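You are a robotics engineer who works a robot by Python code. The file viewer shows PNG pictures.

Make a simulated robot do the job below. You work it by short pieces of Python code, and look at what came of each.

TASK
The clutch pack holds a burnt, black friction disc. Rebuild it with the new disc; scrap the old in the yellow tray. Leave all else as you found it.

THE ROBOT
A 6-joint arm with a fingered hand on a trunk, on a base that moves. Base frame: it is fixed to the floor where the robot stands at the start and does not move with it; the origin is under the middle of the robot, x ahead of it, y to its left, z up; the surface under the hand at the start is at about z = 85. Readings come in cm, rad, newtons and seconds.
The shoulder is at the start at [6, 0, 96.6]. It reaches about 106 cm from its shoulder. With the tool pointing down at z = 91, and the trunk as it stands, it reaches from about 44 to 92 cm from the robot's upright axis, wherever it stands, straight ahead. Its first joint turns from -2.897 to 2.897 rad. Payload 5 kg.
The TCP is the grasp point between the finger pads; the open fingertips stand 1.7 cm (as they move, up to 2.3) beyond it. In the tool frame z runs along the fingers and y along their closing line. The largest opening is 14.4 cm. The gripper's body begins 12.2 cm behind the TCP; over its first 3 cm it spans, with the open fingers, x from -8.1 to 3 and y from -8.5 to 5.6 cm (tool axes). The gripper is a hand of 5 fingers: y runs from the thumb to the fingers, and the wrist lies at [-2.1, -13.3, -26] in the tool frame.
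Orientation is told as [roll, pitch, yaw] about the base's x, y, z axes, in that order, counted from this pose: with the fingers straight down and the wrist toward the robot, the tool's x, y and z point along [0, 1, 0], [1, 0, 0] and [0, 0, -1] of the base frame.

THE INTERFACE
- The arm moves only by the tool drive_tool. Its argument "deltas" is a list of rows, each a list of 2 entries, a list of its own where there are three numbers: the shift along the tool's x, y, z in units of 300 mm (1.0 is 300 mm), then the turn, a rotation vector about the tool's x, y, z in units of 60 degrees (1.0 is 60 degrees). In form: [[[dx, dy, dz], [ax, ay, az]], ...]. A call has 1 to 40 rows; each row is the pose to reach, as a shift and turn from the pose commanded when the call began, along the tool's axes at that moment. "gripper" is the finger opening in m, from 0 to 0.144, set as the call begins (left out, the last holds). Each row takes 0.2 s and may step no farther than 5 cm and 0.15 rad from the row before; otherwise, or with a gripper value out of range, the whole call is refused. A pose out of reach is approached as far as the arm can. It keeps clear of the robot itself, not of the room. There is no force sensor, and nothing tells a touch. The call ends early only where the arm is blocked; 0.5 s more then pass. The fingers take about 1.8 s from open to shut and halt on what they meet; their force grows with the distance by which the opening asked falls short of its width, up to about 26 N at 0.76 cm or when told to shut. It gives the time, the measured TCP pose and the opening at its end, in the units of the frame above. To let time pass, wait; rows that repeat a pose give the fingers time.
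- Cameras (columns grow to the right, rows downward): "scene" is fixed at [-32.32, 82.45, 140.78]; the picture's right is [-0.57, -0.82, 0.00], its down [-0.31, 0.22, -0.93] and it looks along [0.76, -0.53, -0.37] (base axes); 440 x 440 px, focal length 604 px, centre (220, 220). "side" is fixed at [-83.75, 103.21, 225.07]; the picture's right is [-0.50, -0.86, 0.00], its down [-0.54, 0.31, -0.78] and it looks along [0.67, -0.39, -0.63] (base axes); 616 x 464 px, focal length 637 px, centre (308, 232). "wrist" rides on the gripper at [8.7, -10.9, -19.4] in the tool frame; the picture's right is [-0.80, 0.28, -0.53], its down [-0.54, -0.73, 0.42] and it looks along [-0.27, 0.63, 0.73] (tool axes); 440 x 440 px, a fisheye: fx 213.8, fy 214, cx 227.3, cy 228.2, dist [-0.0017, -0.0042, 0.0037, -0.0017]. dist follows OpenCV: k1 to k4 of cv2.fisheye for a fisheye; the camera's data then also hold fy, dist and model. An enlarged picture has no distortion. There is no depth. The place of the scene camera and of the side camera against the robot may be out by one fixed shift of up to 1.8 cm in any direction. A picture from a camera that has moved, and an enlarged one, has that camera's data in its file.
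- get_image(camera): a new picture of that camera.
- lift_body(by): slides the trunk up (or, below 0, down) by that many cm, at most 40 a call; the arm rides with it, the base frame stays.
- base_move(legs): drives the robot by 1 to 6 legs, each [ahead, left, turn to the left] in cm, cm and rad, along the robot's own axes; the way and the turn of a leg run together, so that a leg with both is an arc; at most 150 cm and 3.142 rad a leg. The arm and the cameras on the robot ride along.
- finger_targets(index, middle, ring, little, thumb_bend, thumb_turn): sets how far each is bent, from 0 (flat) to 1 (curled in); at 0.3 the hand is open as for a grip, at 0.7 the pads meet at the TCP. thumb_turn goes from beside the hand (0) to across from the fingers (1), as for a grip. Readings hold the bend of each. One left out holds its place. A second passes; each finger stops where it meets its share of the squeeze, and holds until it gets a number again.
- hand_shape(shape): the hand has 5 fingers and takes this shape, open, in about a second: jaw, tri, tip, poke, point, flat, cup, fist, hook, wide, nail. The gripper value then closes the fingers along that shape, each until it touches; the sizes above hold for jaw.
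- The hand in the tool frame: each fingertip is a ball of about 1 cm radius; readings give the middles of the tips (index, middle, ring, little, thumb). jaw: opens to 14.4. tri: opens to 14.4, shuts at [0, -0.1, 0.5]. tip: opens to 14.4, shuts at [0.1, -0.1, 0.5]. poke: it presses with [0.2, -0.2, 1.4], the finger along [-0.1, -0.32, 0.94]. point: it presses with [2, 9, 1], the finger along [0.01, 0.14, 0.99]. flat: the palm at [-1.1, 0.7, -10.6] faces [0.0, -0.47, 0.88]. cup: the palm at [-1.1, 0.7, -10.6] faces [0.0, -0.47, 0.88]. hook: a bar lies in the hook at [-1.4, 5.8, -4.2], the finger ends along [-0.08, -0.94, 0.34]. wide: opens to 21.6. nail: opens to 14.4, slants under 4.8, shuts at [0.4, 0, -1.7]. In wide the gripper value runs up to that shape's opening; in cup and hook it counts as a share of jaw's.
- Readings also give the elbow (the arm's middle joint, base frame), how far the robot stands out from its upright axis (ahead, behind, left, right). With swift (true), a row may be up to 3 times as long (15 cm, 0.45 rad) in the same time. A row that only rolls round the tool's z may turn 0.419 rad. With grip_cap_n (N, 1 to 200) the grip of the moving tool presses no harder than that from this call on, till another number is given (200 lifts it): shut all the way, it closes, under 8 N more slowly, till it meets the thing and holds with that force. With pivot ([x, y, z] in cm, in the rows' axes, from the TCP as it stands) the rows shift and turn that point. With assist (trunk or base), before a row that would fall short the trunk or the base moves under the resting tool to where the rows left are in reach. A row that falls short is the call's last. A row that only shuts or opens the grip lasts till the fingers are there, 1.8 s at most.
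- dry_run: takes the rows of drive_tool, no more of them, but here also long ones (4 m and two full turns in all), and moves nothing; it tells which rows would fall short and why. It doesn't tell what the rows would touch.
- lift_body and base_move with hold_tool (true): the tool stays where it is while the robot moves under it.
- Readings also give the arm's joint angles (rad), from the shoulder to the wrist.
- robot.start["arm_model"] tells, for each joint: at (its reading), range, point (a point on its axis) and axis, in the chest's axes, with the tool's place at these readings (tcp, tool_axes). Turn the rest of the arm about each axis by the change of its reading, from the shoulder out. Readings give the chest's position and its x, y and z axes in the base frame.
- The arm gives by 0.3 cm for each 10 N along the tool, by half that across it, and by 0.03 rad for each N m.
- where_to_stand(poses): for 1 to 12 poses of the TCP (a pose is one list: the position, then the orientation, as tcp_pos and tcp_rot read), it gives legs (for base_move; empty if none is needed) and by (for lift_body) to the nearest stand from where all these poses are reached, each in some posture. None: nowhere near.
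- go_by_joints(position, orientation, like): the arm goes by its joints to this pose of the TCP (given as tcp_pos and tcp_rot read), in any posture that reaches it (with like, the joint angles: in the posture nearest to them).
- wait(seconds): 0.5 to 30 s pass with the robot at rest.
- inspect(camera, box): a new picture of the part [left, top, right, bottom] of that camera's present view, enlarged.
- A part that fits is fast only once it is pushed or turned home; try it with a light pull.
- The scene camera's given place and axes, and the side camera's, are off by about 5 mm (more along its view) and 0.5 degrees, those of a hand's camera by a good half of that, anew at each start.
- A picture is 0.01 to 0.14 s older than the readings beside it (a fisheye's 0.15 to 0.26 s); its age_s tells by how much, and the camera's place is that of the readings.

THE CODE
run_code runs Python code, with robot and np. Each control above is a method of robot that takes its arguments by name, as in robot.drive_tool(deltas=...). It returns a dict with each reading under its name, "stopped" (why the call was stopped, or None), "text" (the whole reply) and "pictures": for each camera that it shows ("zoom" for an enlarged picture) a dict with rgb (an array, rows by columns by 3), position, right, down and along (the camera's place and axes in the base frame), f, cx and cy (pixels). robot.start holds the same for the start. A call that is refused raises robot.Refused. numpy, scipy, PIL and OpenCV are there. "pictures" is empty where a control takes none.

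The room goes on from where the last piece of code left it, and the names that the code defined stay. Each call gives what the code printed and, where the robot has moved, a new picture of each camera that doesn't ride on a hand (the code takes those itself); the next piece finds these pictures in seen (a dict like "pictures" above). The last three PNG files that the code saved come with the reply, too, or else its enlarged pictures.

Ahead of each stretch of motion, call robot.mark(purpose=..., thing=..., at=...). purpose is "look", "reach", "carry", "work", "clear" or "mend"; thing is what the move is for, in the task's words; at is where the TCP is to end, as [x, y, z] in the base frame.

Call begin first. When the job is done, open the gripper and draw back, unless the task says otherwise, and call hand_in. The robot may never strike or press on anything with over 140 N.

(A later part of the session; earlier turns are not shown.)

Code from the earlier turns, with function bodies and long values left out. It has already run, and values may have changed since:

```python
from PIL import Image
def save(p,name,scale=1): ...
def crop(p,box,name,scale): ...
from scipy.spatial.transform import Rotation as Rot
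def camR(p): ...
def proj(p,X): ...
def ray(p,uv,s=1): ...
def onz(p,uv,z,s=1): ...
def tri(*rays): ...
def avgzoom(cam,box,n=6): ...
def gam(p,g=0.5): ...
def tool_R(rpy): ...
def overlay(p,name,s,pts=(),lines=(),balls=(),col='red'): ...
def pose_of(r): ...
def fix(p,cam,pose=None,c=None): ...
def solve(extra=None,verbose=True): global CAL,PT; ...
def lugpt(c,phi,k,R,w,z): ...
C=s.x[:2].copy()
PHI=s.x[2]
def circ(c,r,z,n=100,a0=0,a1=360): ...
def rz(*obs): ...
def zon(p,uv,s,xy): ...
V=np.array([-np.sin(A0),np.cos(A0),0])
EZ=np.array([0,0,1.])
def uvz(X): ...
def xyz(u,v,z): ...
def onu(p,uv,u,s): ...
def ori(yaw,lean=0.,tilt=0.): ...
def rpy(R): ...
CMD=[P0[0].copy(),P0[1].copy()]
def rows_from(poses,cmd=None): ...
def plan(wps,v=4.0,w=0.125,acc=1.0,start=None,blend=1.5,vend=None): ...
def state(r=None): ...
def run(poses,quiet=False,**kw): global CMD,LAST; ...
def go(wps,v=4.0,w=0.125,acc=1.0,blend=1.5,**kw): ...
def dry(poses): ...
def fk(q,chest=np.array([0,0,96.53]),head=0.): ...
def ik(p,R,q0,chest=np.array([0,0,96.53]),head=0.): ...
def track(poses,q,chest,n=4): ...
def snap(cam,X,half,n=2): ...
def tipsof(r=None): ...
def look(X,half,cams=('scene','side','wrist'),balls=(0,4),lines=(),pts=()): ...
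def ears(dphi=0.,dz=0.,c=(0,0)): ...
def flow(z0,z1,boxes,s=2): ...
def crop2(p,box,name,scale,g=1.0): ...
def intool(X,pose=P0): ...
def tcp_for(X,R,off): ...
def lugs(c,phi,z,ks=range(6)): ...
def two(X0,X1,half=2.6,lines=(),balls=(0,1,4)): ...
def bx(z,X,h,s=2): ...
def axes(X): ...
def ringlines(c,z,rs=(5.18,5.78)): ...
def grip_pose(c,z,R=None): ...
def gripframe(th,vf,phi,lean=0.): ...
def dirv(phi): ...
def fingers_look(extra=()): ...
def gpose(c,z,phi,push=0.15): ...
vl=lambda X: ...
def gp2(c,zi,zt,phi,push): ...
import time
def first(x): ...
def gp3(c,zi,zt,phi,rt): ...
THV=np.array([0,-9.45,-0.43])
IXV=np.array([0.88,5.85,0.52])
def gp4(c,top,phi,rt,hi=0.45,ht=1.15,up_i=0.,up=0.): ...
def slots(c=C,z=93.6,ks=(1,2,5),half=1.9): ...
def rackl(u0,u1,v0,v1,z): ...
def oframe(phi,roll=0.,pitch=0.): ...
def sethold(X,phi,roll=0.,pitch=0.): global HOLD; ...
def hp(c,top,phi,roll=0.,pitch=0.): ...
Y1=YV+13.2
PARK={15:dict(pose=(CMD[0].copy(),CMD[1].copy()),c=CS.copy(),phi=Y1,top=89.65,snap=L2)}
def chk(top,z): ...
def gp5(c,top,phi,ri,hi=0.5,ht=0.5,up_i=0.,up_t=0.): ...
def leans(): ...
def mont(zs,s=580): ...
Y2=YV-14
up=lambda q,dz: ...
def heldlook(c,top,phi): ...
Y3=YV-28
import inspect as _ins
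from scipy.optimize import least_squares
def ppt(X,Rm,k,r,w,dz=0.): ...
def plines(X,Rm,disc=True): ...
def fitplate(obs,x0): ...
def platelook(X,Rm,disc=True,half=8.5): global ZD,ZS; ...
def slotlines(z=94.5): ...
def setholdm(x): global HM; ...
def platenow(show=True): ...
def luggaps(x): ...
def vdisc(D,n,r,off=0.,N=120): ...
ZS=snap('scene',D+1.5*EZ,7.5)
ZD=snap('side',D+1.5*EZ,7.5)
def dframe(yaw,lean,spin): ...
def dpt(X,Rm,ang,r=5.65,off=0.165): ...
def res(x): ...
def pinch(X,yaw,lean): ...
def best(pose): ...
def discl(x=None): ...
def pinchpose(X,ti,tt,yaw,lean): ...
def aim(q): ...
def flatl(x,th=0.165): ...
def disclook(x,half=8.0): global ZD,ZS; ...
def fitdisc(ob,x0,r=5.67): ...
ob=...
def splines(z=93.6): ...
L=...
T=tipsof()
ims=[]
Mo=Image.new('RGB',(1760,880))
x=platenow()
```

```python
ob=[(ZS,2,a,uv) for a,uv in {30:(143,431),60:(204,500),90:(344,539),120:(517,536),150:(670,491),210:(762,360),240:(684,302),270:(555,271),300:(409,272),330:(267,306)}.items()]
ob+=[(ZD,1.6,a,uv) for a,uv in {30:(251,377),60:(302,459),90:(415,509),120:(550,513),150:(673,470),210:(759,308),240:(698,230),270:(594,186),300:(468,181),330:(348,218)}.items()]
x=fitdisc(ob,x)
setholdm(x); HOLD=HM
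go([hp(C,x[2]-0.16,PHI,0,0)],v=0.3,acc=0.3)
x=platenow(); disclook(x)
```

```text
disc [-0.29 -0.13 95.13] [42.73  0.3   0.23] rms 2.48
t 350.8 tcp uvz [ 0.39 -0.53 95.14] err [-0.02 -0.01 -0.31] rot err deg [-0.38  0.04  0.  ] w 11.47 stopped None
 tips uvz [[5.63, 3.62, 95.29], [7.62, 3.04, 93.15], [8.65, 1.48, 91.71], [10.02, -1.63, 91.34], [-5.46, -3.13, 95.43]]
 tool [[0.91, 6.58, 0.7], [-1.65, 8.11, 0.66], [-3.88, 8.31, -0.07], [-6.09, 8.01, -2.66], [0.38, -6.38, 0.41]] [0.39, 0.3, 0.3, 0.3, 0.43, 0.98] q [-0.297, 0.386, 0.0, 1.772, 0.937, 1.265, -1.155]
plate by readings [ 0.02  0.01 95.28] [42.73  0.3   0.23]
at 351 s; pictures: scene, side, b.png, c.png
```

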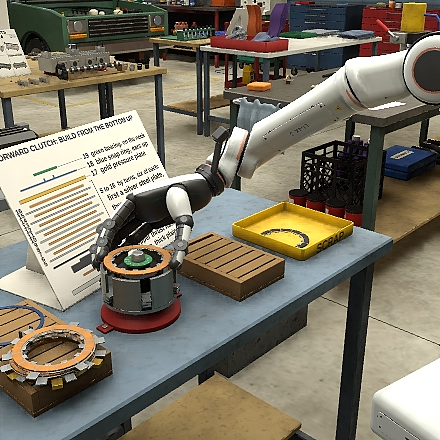

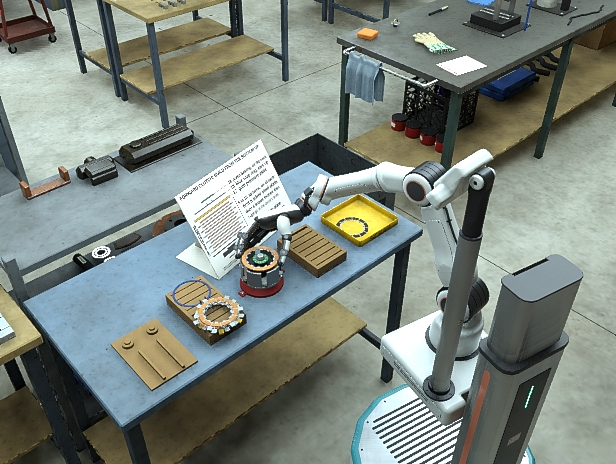

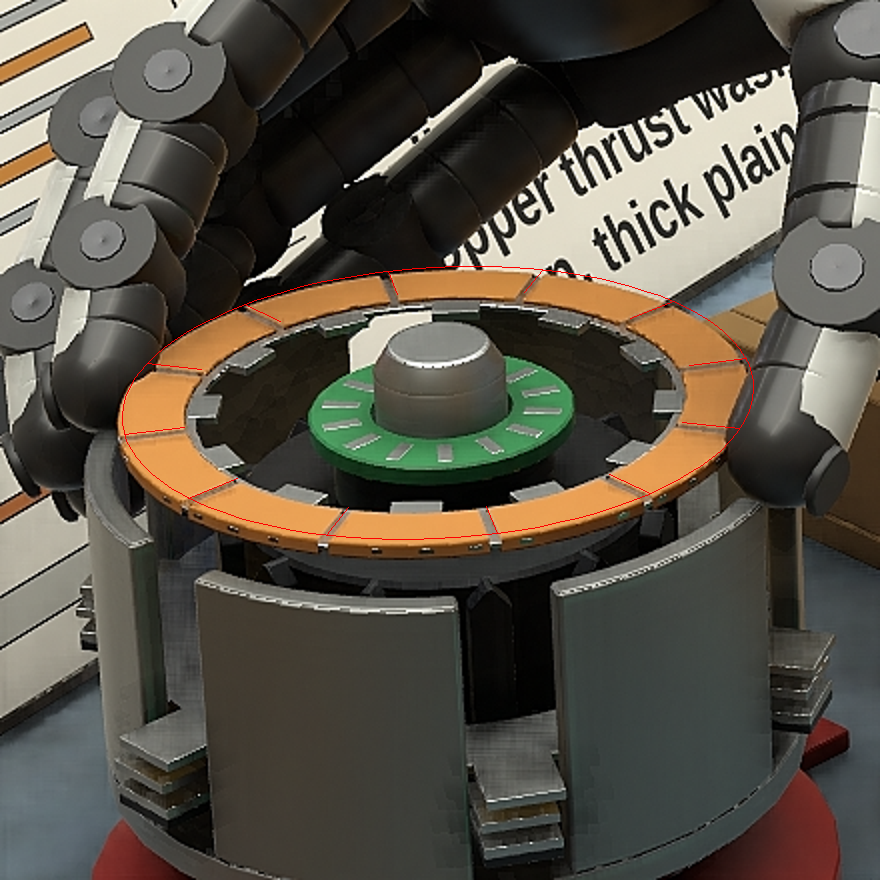

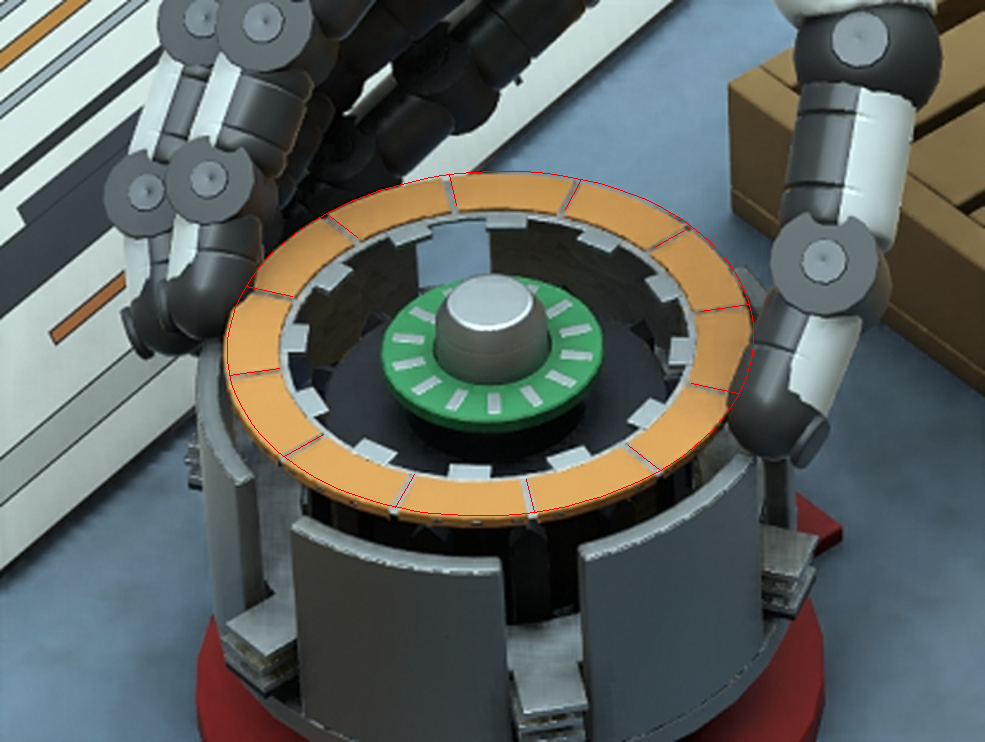

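```python
robot.mark(purpose='clear',thing='new friction disc',at=list(map(float,CMD[0])))
run([tuple(CMD)]*4,gripper=0.144)
x=np.r_[C[:2],91.27,PHI,0,0]
ZS=snap('scene',np.r_[C[:2],93],8.5); ZD=snap('side',np.r_[C[:2],93],8.0); save(ZS,'b.png',2); save(ZD,'c.png',1.6)
slots(z=91.8).save('a.png')
```

```text
t 352.1 tcp uvz [ 0.41 -0.54 95.14] err [-0.04  0.   -0.31] rot err deg [-0.38  0.04  0.  ] w 14.91 stopped None
 tips uvz [[6.94, 4.07, 95.27], [9.15, 3.1, 93.62], [9.82, 1.59, 91.96], [10.94, -1.66, 91.69], [-7.05, -4.28, 95.31]]
 tool [[0.81, 7.94, 0.5], [-1.59, 9.46, -0.18], [-3.9, 9.37, -0.61], [-6.04, 8.78, -3.24], [0.11, -8.34, 0.33]] [0.31, 0.26, 0.25, 0.23, 0.29, 0.98] q [-0.297, 0.386, 0.0, 1.772, 0.939, 1.265, -1.157]
at 352 s; pictures: scene, side, b.png, c.png, a.png
```

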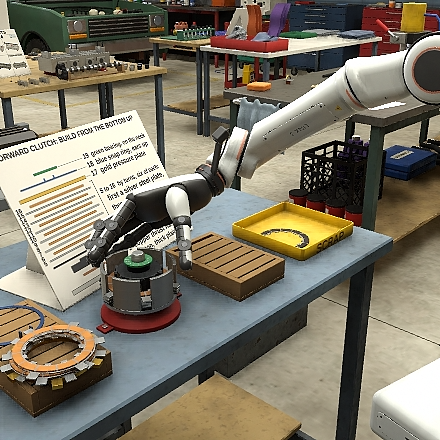

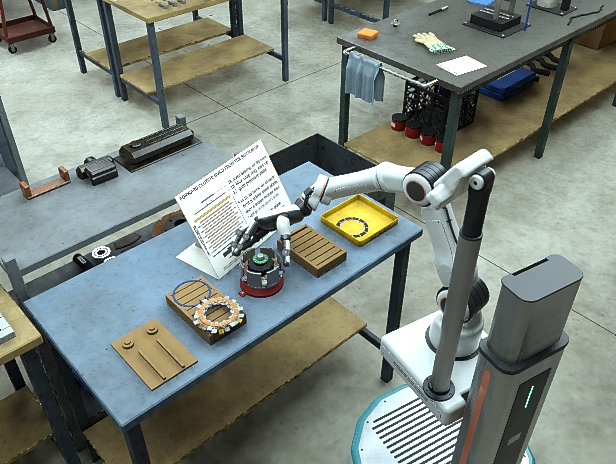

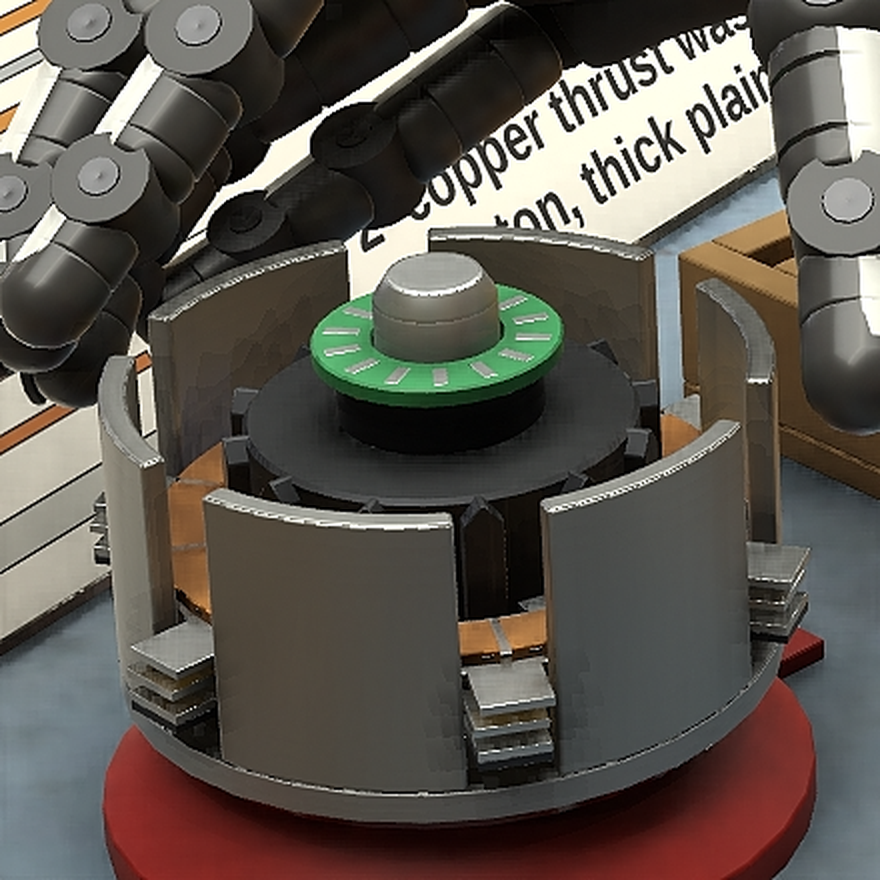

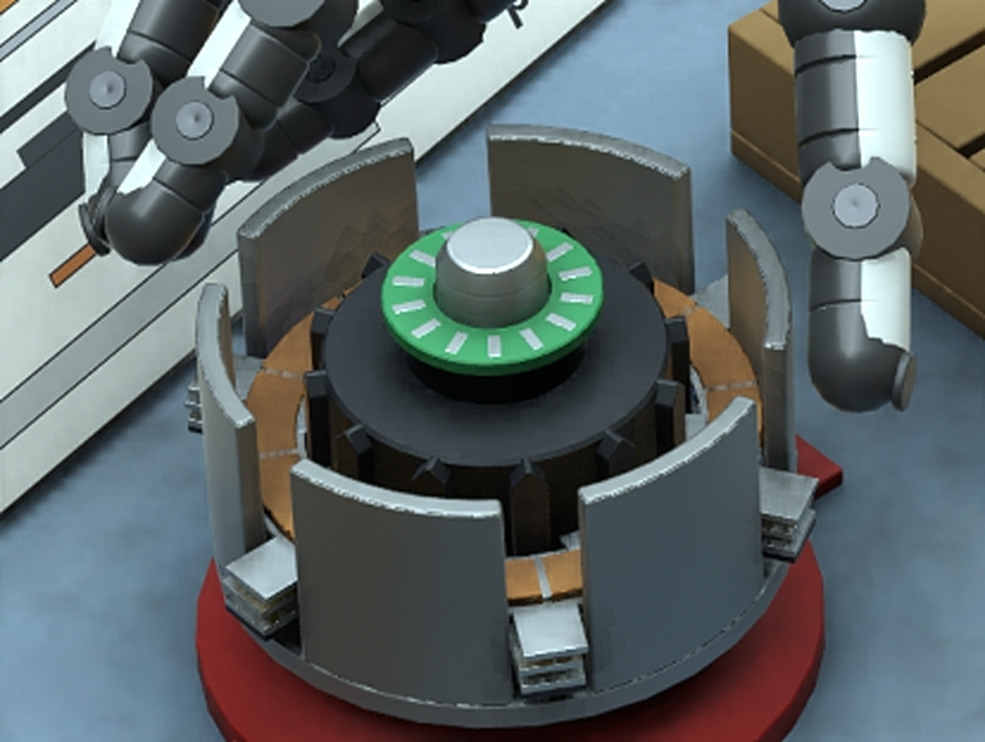

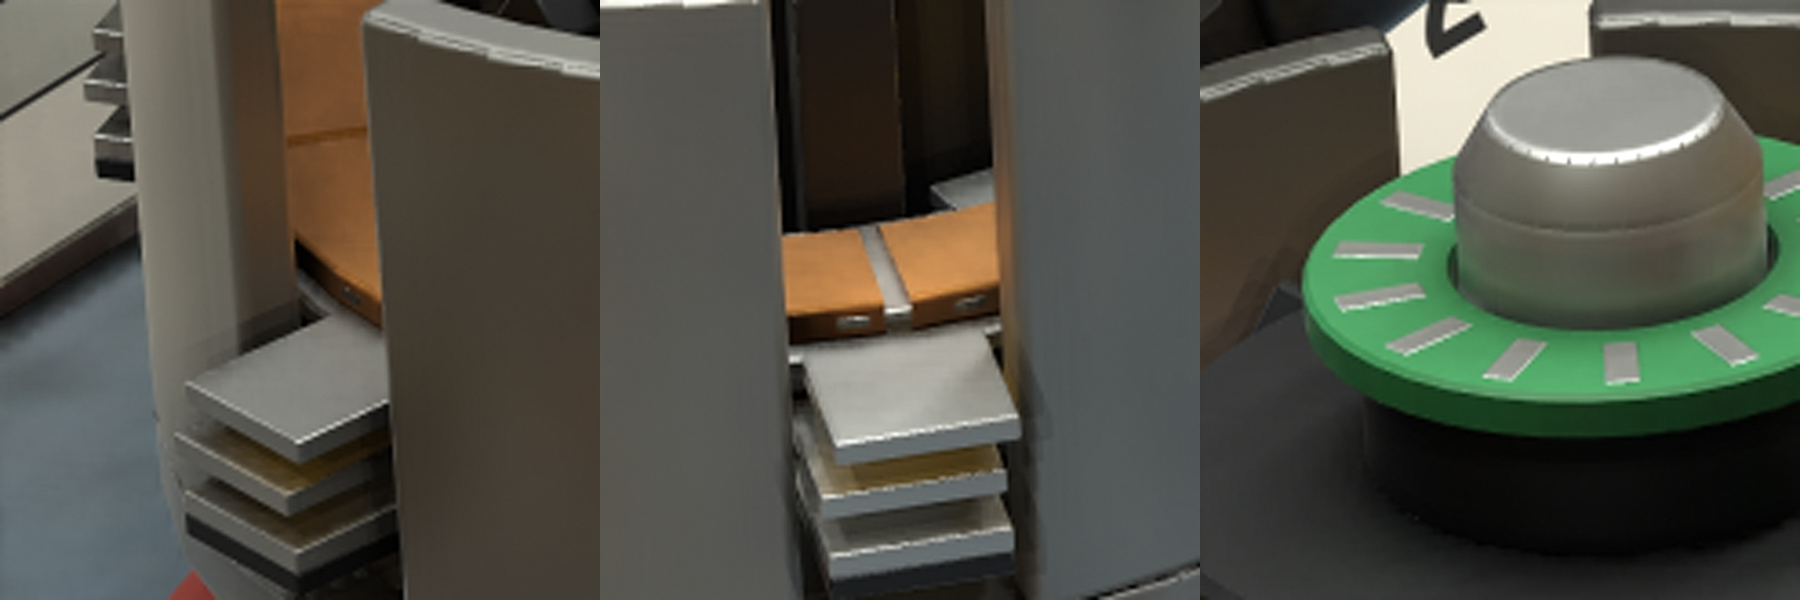

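```python
X11=xyz(-6.05,20.9,90.66)
print(Y1,Y2,Y3,THV,IXV)
platelook(X11,oframe(Y3),half=8.7)
ZS0,ZD0=ZS,ZD
save(ZS,'a.png',2)
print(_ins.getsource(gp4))
for k in PARK: print(k,uvz(PARK[k][0]),np.degrees(rpy(PARK[k][1])))
```

```text
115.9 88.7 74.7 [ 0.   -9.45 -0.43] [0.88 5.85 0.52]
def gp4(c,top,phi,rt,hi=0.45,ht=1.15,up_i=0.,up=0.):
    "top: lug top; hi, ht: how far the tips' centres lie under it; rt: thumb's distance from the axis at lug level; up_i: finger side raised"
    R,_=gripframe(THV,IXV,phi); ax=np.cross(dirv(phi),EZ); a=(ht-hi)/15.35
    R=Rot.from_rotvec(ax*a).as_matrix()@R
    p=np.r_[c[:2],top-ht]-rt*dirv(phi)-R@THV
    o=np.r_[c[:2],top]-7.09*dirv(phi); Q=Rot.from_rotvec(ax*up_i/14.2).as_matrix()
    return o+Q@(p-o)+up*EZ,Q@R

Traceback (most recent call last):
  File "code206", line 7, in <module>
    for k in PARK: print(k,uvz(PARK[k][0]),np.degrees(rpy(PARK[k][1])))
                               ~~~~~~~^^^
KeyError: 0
at 352 s; pictures: b.png, c.png, a.png
```

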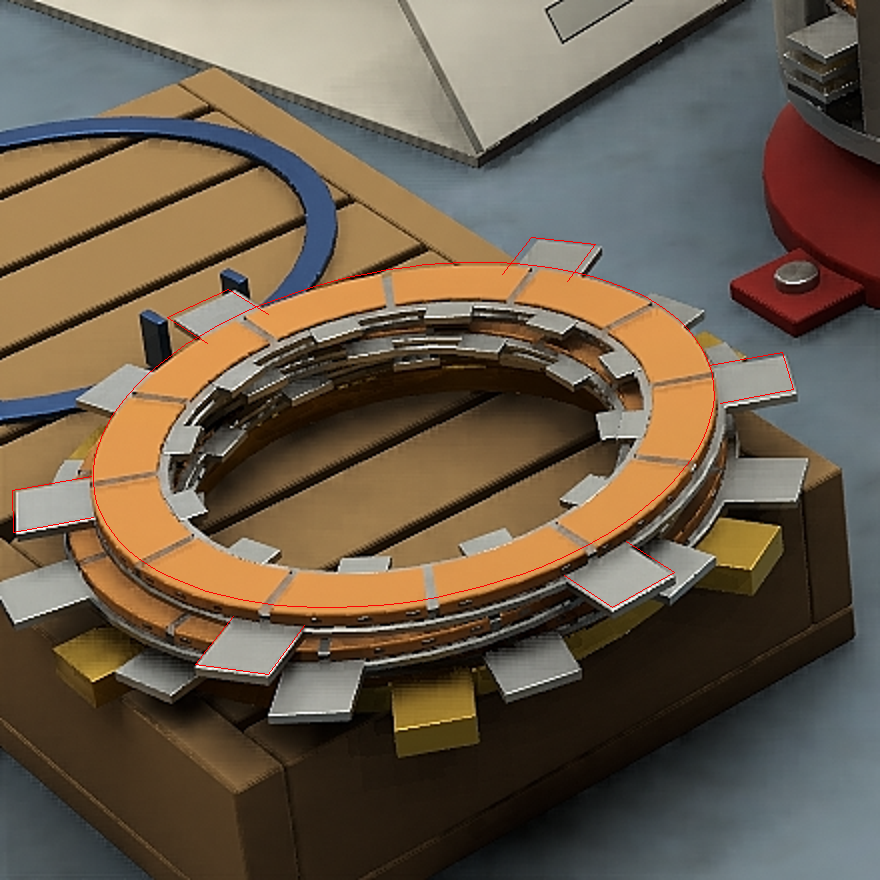

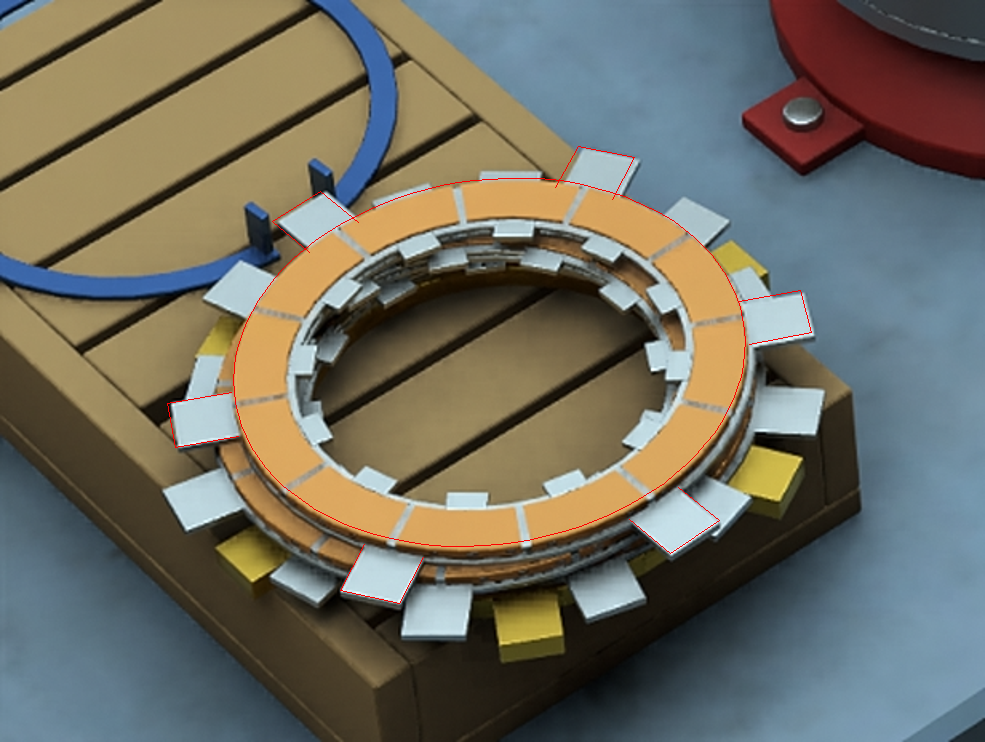

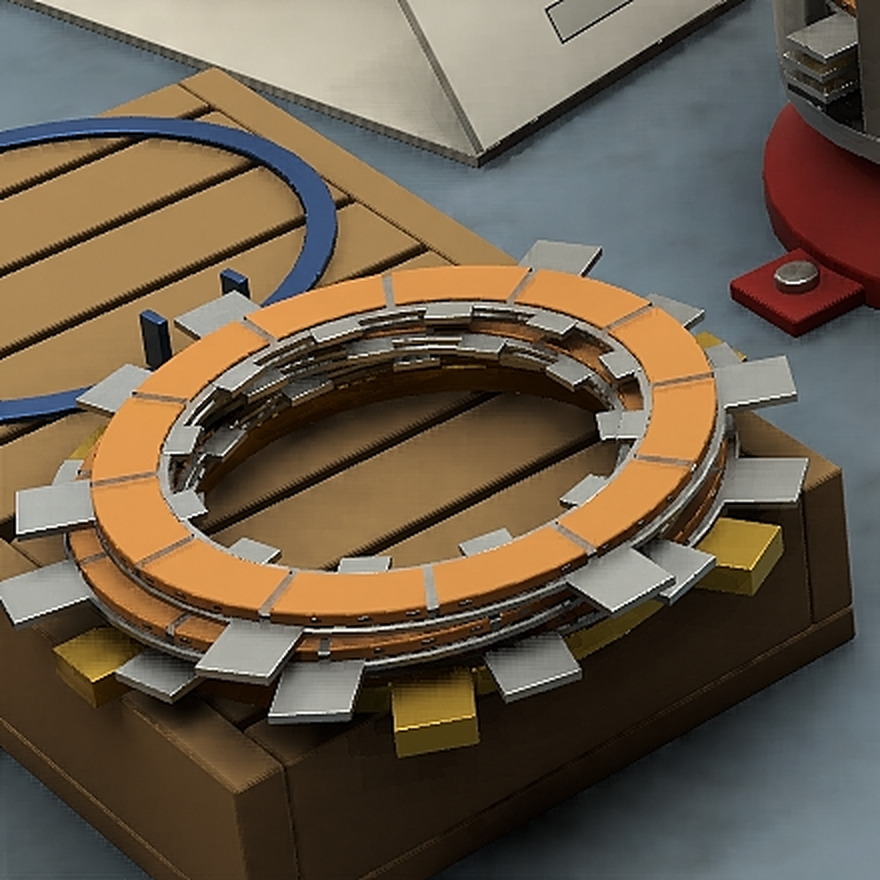

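```python
def lugobs(p,s,d): return [(p,s,k,sg,uv) for k,pr in d.items() for sg,uv in zip((-1,1),pr) if uv]
obs=lugobs(ZS,2,{0:[(15,491),(18,531)],1:[(197,668),(268,675)],2:[(612,610),(674,574)],3:[(796,394),(787,356)],4:[(602,246),(536,240)],5:[(234,290),(175,319)]})
obs+=lugobs(ZD,1.6,{0:[(170,403),(178,446)],1:[(341,592),(400,603)],2:[(671,553),(719,521)],3:[(814,333),(805,292)],4:[(640,159),(583,147)],5:[(326,192),(277,222)]})
x11=fitplate(obs,np.r_[X11,Y3,0,0])
ob=[(ZS,2,a,uv) for a,uv in zip(range(0,360,30),[(93,487),(139,563),(263,609),(433,606),(590,549),(688,464),(713,377),(652,304),(530,268),(387,273),(246,320),(136,395)])]
ob+=[(ZD,1.6,a,uv) for a,uv in zip(range(0,360,30),[(238,403),(287,488),(391,541),(526,544),(650,493),(725,409),(741,317),(686,235),(583,189),(457,186),(339,231),(258,311)])]
f12=fitdisc(ob,np.r_[X11,Y3,0,0],5.62)
print(PARK[11])
```

```text
fit uvz [-6.02 20.82 90.56] phi,roll,pitch [74.22  0.07 -0.14] res [ 2.   0.3 -0.8  1.9 -0.7 -2.3  0.7  0.3  0.8 -0.6  1.2  0.6  0.4 -1.4 -1.4 -1.2 -1.   1.   1.7 -0.2  1.1  0.5 -1.   0.   0.8 -0.3 -0.4  0.6 -0.6 -1.6 -0.7
  0.5 -0.5  1.6  0.5  1.3  0.   1.7 -1.2  0.1 -1.  -0.2  0.1  0.1 -0.6 -1.  -0.2 -1.3]
disc [-5.99 20.87 90.68] [74.   -0.25 -0.36] rms 1.79
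{'pose': [array([41.76, 62.2 , 89.84]), array([[-0.95,  0.32,  0.01],
       [ 0.32,  0.94,  0.08],
       [ 0.02,  0.08, -1.  ]])], 'hold': (array([ 0.44, -1.82, -0.87]), array([[ 0.06,  1.  ,  0.02],
       [ 0.99, -0.06,  0.08],
       [ 0.08,  0.01, -1.  ]])), 'c': array([40.75, 60.55,  0.  ]), 'yaw': 74.7, 'top': 90.66}
at 352 s; pictures: none, as the robot has not moved
```

```python
HOLD=PARK[11]['hold']; Y11=74.3; c11=xyz(-6.05,20.87,0); T11=90.66
def rackpose(c,top,yaw,back=0.,dz=0.):
    q=hp(c,top,yaw); return q[0]-back*dirv(yaw)+dz*EZ,q[1]
q0=tuple(CMD)
Rmid=(Rot.from_matrix(q0[1])*Rot.from_rotvec(0.3*Rot.from_matrix(q0[1].T@rackpose(c11,T11,Y11)[1]).as_rotvec())).as_matrix()
wps=[(q0[0]+4.5*EZ+0.5*V,Rmid),rackpose(c11,T11,Y11,0.9,5.0),rackpose(c11,T11,Y11,0.9,0.6)+(1.8,),rackpose(c11,T11,Y11,0.45,0.05)+(0.8,)]
P=plan(wps,v=4,w=0.125,acc=1.0,blend=0.8)
tips=np.array([[0.9,9.2,0],[-1.7,9.2,0],[-3.9,9.4,-0.6],[-6,8.6,-3.2],[0,-9.5,-0.5]])
for p,R in P: T=p+tips@R.T; print([np.round(uvz(T[i]),1).tolist() for i in range(5)])
dry(P)
```

```text
[[8.1, 4.5, 95.6], [8.8, 3.1, 93.5], [9.8, 1.7, 92.0], [10.8, -1.6, 91.8], [-7.7, -5.5, 95.7]]
[[8.0, 4.7, 96.4], [8.8, 3.3, 94.3], [9.9, 1.9, 93.0], [10.9, -1.4, 92.9], [-7.6, -5.6, 96.3]]
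[[7.8, 5.1, 97.7], [8.7, 3.7, 95.8], [10.0, 2.2, 94.5], [11.1, -1.1, 94.7], [-7.5, -5.7, 97.2]]
[[7.5, 5.7, 99.5], [8.6, 4.2, 97.7], [10.0, 2.7, 96.7], [11.2, -0.5, 97.1], [-7.2, -5.9, 98.5]]
[[6.6, 8.1, 100.0], [8.0, 6.5, 98.5], [9.5, 5.0, 97.7], [10.8, 2.0, 98.5], [-7.4, -4.3, 98.8]]
[[5.2, 12.1, 99.4], [6.8, 10.5, 98.1], [8.5, 9.0, 97.5], [9.9, 6.1, 98.7], [-7.9, -1.2, 97.9]]
[[3.9, 16.0, 98.7], [5.6, 14.4, 97.7], [7.4, 13.0, 97.3], [8.9, 10.3, 98.8], [-8.4, 2.0, 97.1]]
[[2.5, 20.0, 97.9], [4.4, 18.4, 97.1], [6.3, 17.0, 97.1], [7.7, 14.5, 98.9], [-8.9, 5.2, 96.3]]
[[1.1, 23.8, 97.1], [3.2, 22.3, 96.6], [5.1, 21.1, 96.8], [6.5, 18.8, 98.9], [-9.4, 8.4, 95.6]]
[[-0.1, 27.1, 96.3], [2.1, 25.7, 96.1], [4.0, 24.6, 96.5], [5.4, 22.4, 98.8], [-9.8, 11.2, 95.1]]
[[-0.9, 29.3, 95.6], [1.3, 27.9, 95.5], [3.3, 26.9, 96.1], [4.6, 24.9, 98.5], [-10.1, 13.0, 94.6]]
[[-1.0, 29.7, 94.1], [1.2, 28.3, 94.1], [3.1, 27.3, 94.7], [4.4, 25.3, 97.1], [-10.1, 13.4, 93.2]]
[[-1.0, 29.7, 92.4], [1.2, 28.3, 92.3], [3.1, 27.3, 92.9], [4.4, 25.3, 95.4], [-10.1, 13.4, 91.4]]
[[-0.9, 29.9, 91.2], [1.3, 28.5, 91.2], [3.2, 27.5, 91.8], [4.5, 25.5, 94.3], [-10.0, 13.6, 90.3]]
[[-0.8, 30.1, 90.7], [1.4, 28.7, 90.7], [3.3, 27.7, 91.2], [4.6, 25.7, 93.7], [-9.9, 13.8, 89.7]]
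every row is in reach
fingertips at the last pose, as now bent (base frame): [[43.5, 69.8, 90.3], [46.3, 70.2, 91.1], [48.5, 69.4, 91.5], [50.2, 68.0, 94.0], [38.8, 54.1, 89.2]]
at 352 s; pictures: scene, side
```

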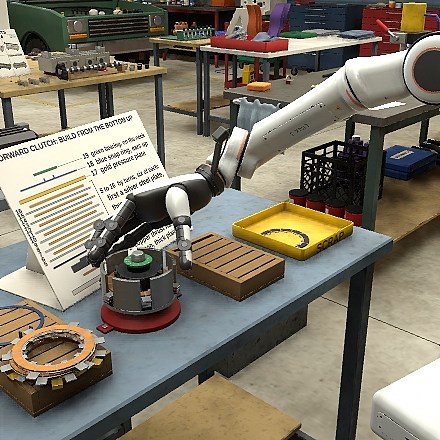

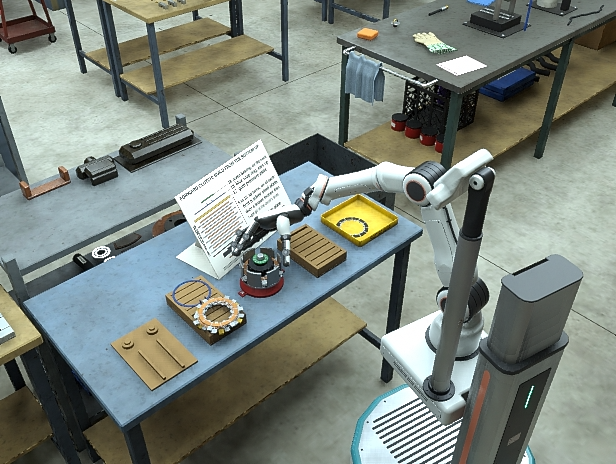

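```python
robot.mark(purpose='reach',thing='steel plate with its friction disc (top pair on the rack)',at=list(map(float,wps[-1][0])))
run(P,gripper=0.165,grip_cap_n=200)
def tiplook(c,top,phi,name='a.png',half=3.0):
    Xc=np.r_[c[:2],top]; ims=[]; T=tipsof()
    for X in (Xc+7.5*dirv(phi),Xc-7.5*dirv(phi)):
        zz=snap('scene',X,half); overlay(zz,name,2,lines=lugs(c,phi,top,[0,3])); ims.append(Image.open(name).copy())
    Mo=Image.new('RGB',(1760,880)); Mo.paste(ims[0].resize((880,880)),(0,0)); Mo.paste(ims[1].resize((880,880)),(880,0)); Mo.save(name)
    for i,nm in ((0,'index'),(4,'thumb')):
        d=T[i]-Xc; print(nm,'r',round(float(d@dirv(phi)),2),'side',round(float(d@dirv(phi+90)),2),'depth',round(float(-d[2]),2))
tiplook(c11,T11,Y11)
z_=snap('side',np.r_[c11[:2],T11],10); save(z_,'b.png',1.6)
```

```text
t 355.7 tcp uvz [-4.82 21.78 90.2 ] err [-0.08  0.07 -0.23] rot err deg [ 0.05 -0.07  0.4 ] w 16.5 stopped None
 tips uvz [[-0.65, 29.95, 91.11], [1.37, 28.61, 90.87], [3.41, 27.49, 91.44], [5.04, 25.8, 94.1], [-9.84, 13.79, 89.82]]
 tool [[0.85, 9.18, -0.2], [-1.57, 9.11, 0.0], [-3.89, 9.3, -0.6], [-6.12, 8.95, -3.33], [-0.03, -9.44, -0.34]] [0.27, 0.26, 0.25, 0.21, 0.06, 0.97] q [-0.956, 0.408, 0.0, 1.559, 0.251, 0.588, -0.702]
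index r 10.56 side -0.45 depth -0.45
thumb r -8.04 side -0.02 depth 0.84
at 356 s; pictures: scene, side, a.png, b.png
```

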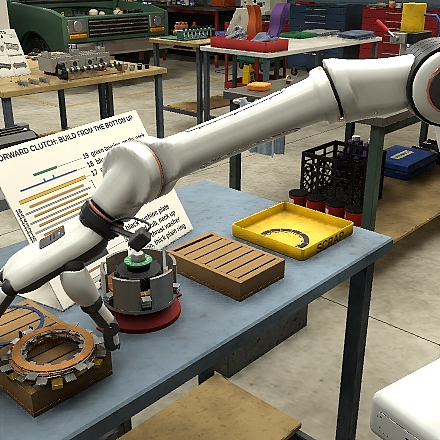

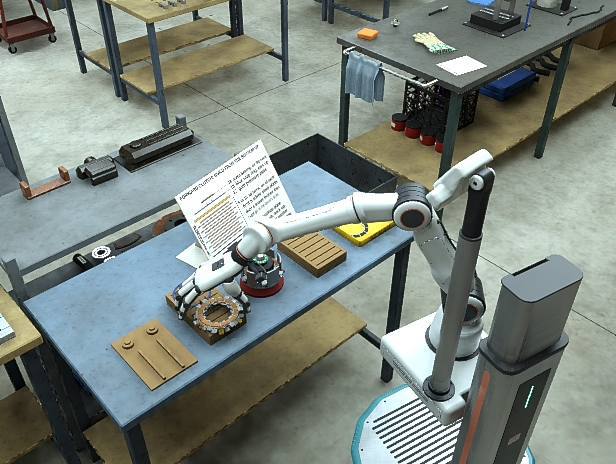

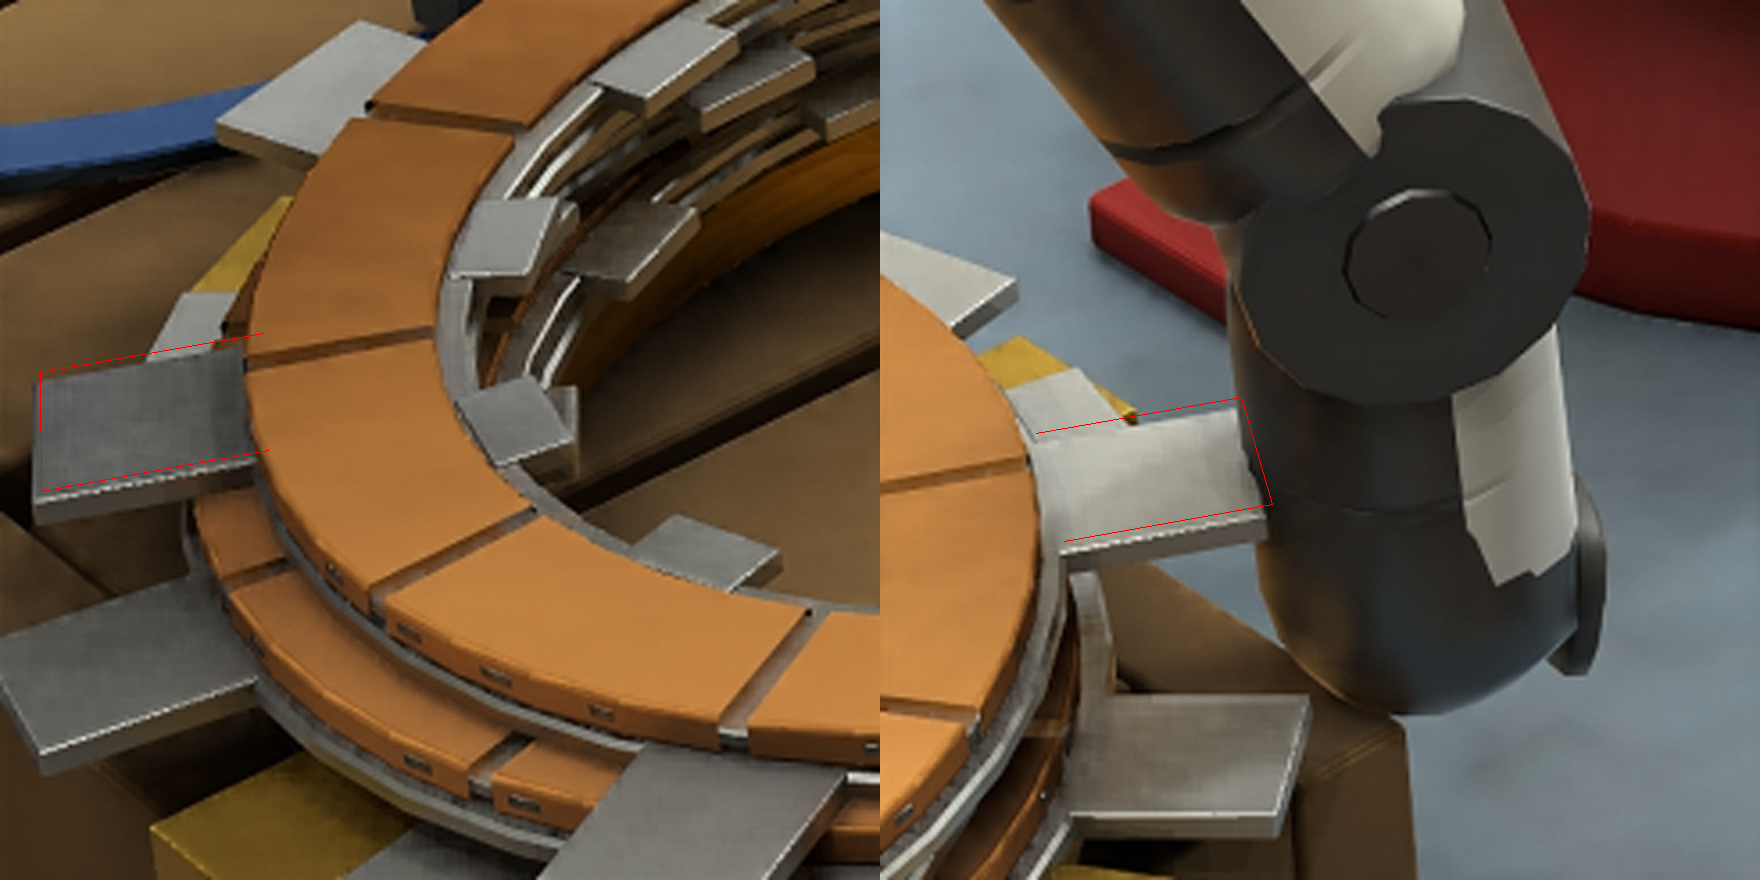

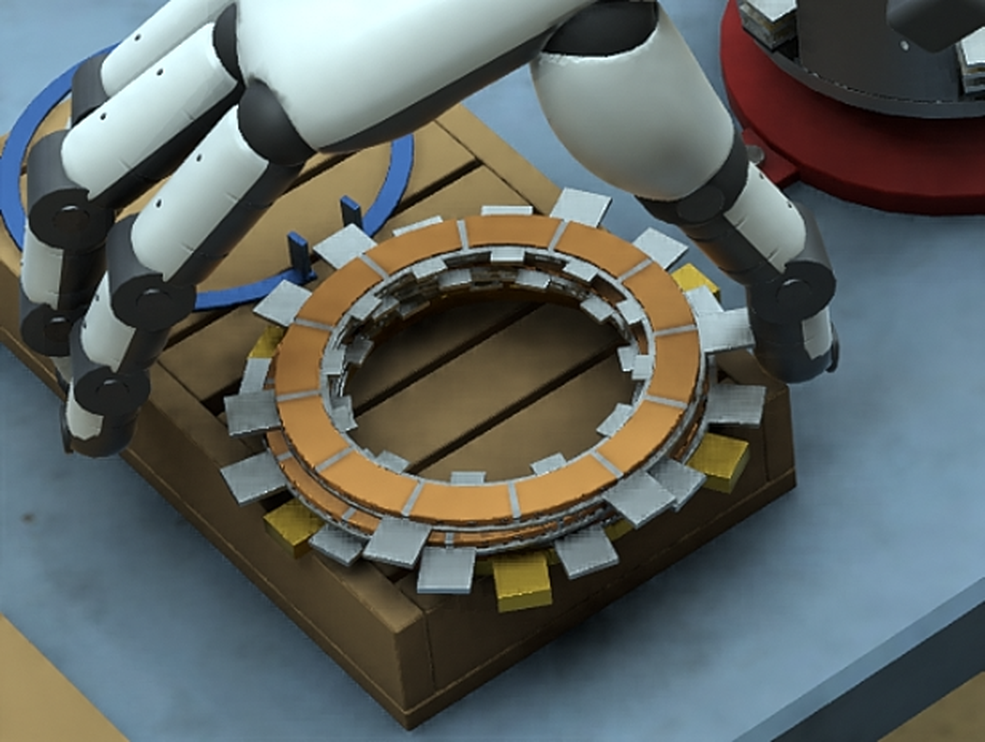

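```python
def about(q,X,rv):
    Q=Rot.from_rotvec(rv).as_matrix(); return X+Q@(q[0]-X),Q@q[1]
T=tipsof()
q=about(tuple(CMD),T[4],np.radians(0.95)*EZ+np.radians(0.5)*dirv(Y11+90))
go([q],v=0.4,w=0.02,acc=0.4,quiet=True)
LAST=robot.finger_targets(index=0.437)
snap('scene',X11,3,n=1); time.sleep(1)
LAST=robot.wait(seconds=0.5); state()
tiplook(c11,T11,Y11)
z_=snap('side',np.r_[c11[:2],T11],10); save(z_,'b.png',1.6)
```

```text
t 358.3 tcp uvz [-5.   21.99 90.23] err [-0.04 -0.06 -0.34] rot err deg [-0.1  -0.02  0.26] w 14.22 stopped None
 tips uvz [[-2.55, 27.88, 90.03], [1.06, 28.95, 90.84], [3.13, 27.87, 91.41], [4.8, 26.22, 94.07], [-9.88, 13.94, 89.99]]
 tool [[0.95, 6.28, 0.66], [-1.57, 9.11, 0.0], [-3.89, 9.3, -0.6], [-6.12, 8.95, -3.33], [0.0, -9.41, -0.42]] [0.4, 0.26, 0.25, 0.21, 0.06, 0.97] q [-0.953, 0.414, 0.0, 1.552, 0.265, 0.604, -0.737]
index r 7.84 side 0.24 depth 0.63
thumb r -7.92 side 0.09 depth 0.67
at 358 s; pictures: scene, side, a.png, b.png
```

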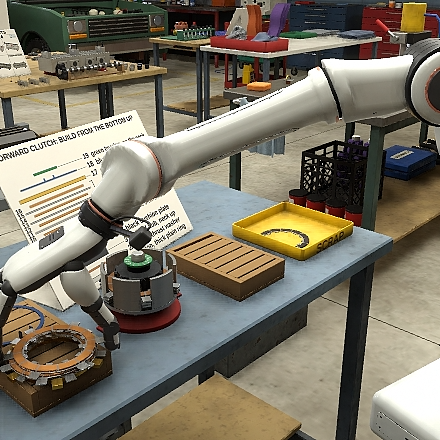

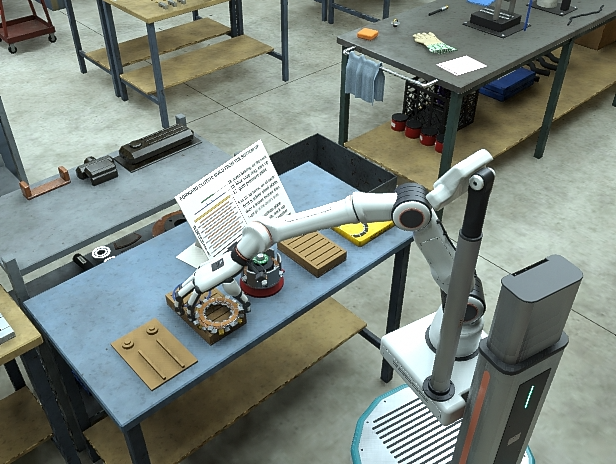

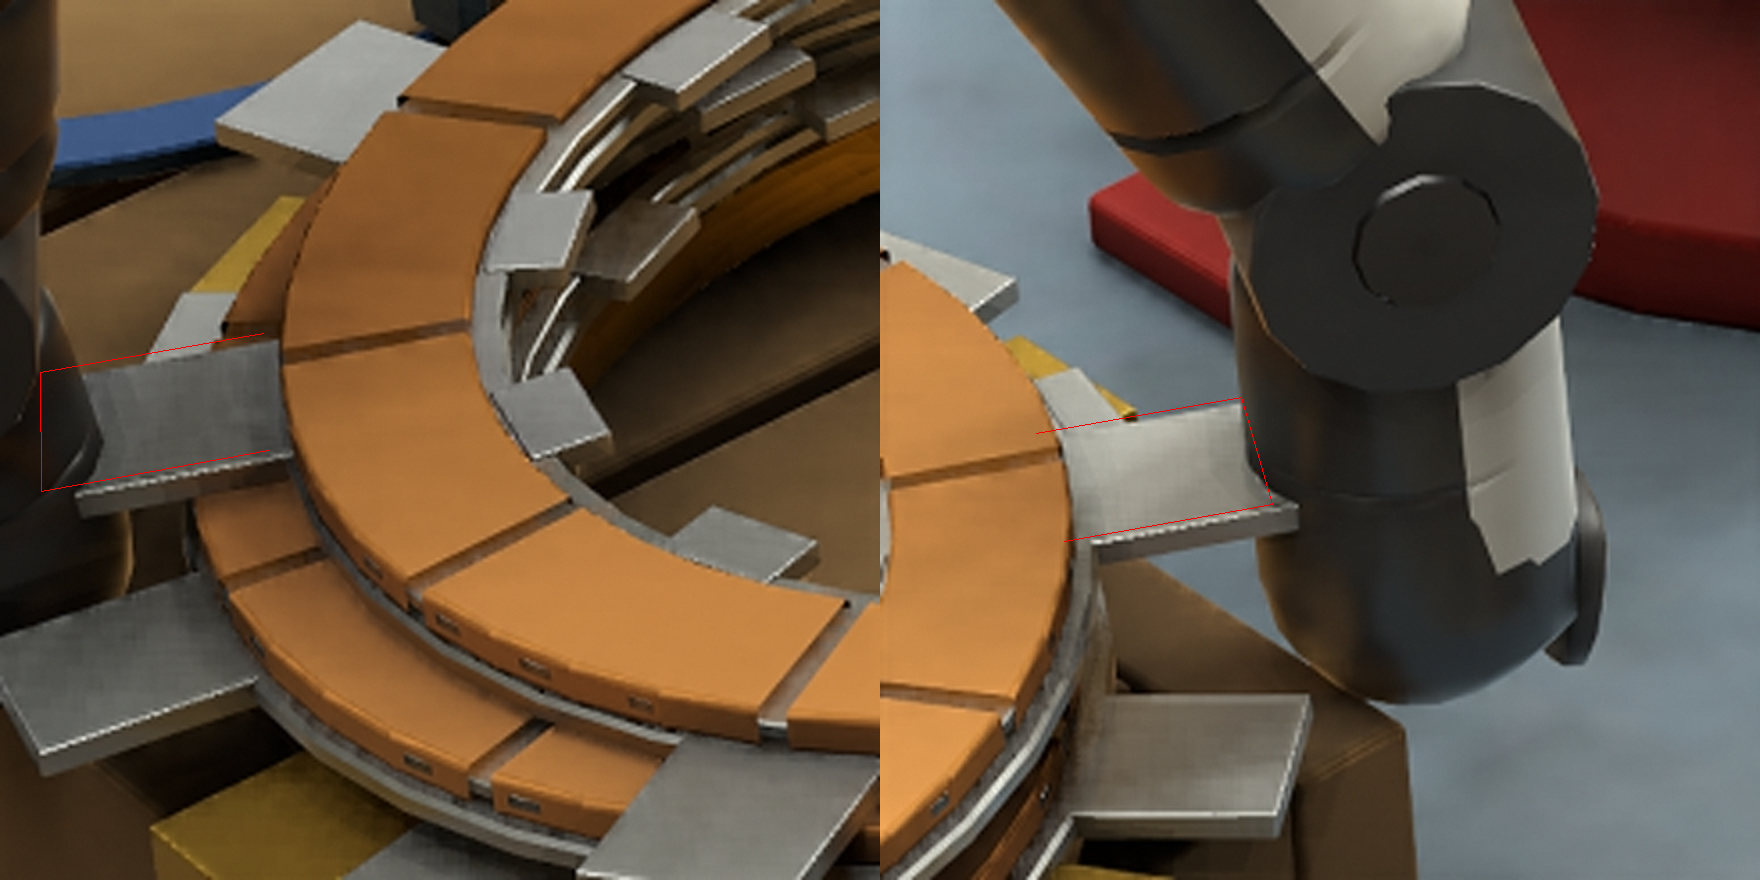

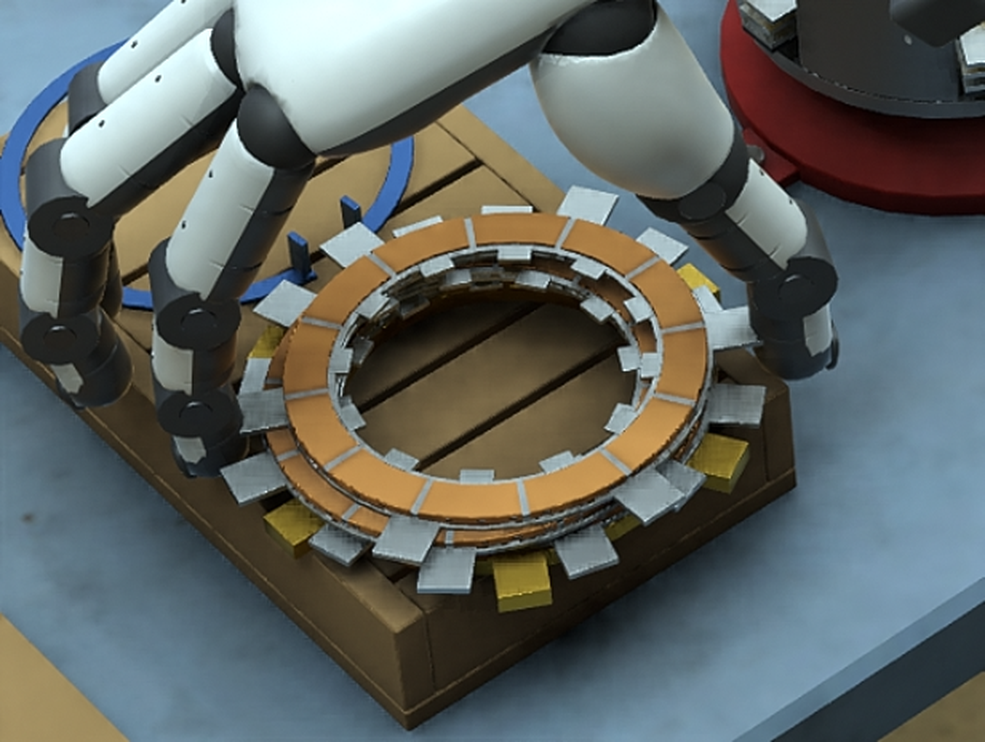

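```python
LAST=robot.finger_targets(index=0.487)
snap('scene',X11,3,n=1); time.sleep(1)
robot.mark(purpose='carry',thing='steel plate with its friction disc, back into the drum',at=list(map(float,hp(C,91.7,PHI)[0])))
p0=pose_of(LAST)[0]
go([up(tuple(CMD),0.6)+(0.5,),up(tuple(CMD),2.5)+(1.0,)],v=1.0,acc=0.4,blend=0.1)
Xn=X11+pose_of(LAST)[0]-p0-0.35*dirv(Y11)
platelook(Xn,oframe(Y11),half=8.7); tiplook(Xn,Xn[2],Y11)
```

```text
t 360.6 tcp uvz [-5.03 22.01 92.68] err [-0.01 -0.07 -0.29] rot err deg [-0.1  -0.02  0.26] w 14.27 stopped None
 tips uvz [[-2.6, 27.85, 92.43], [1.03, 28.96, 93.29], [3.1, 27.88, 93.86], [4.77, 26.24, 96.52], [-9.91, 13.96, 92.44]]
 tool [[0.95, 6.22, 0.7], [-1.57, 9.11, 0.0], [-3.89, 9.3, -0.6], [-6.12, 8.95, -3.33], [0.0, -9.41, -0.42]] [0.41, 0.26, 0.25, 0.21, 0.05, 0.97] q [-0.955, 0.394, 0.0, 1.517, 0.215, 0.66, -0.71]
index r 8.13 side 0.24 depth 0.68
thumb r -7.57 side 0.08 depth 0.67
at 361 s; pictures: scene, side, b.png, c.png, a.png
```

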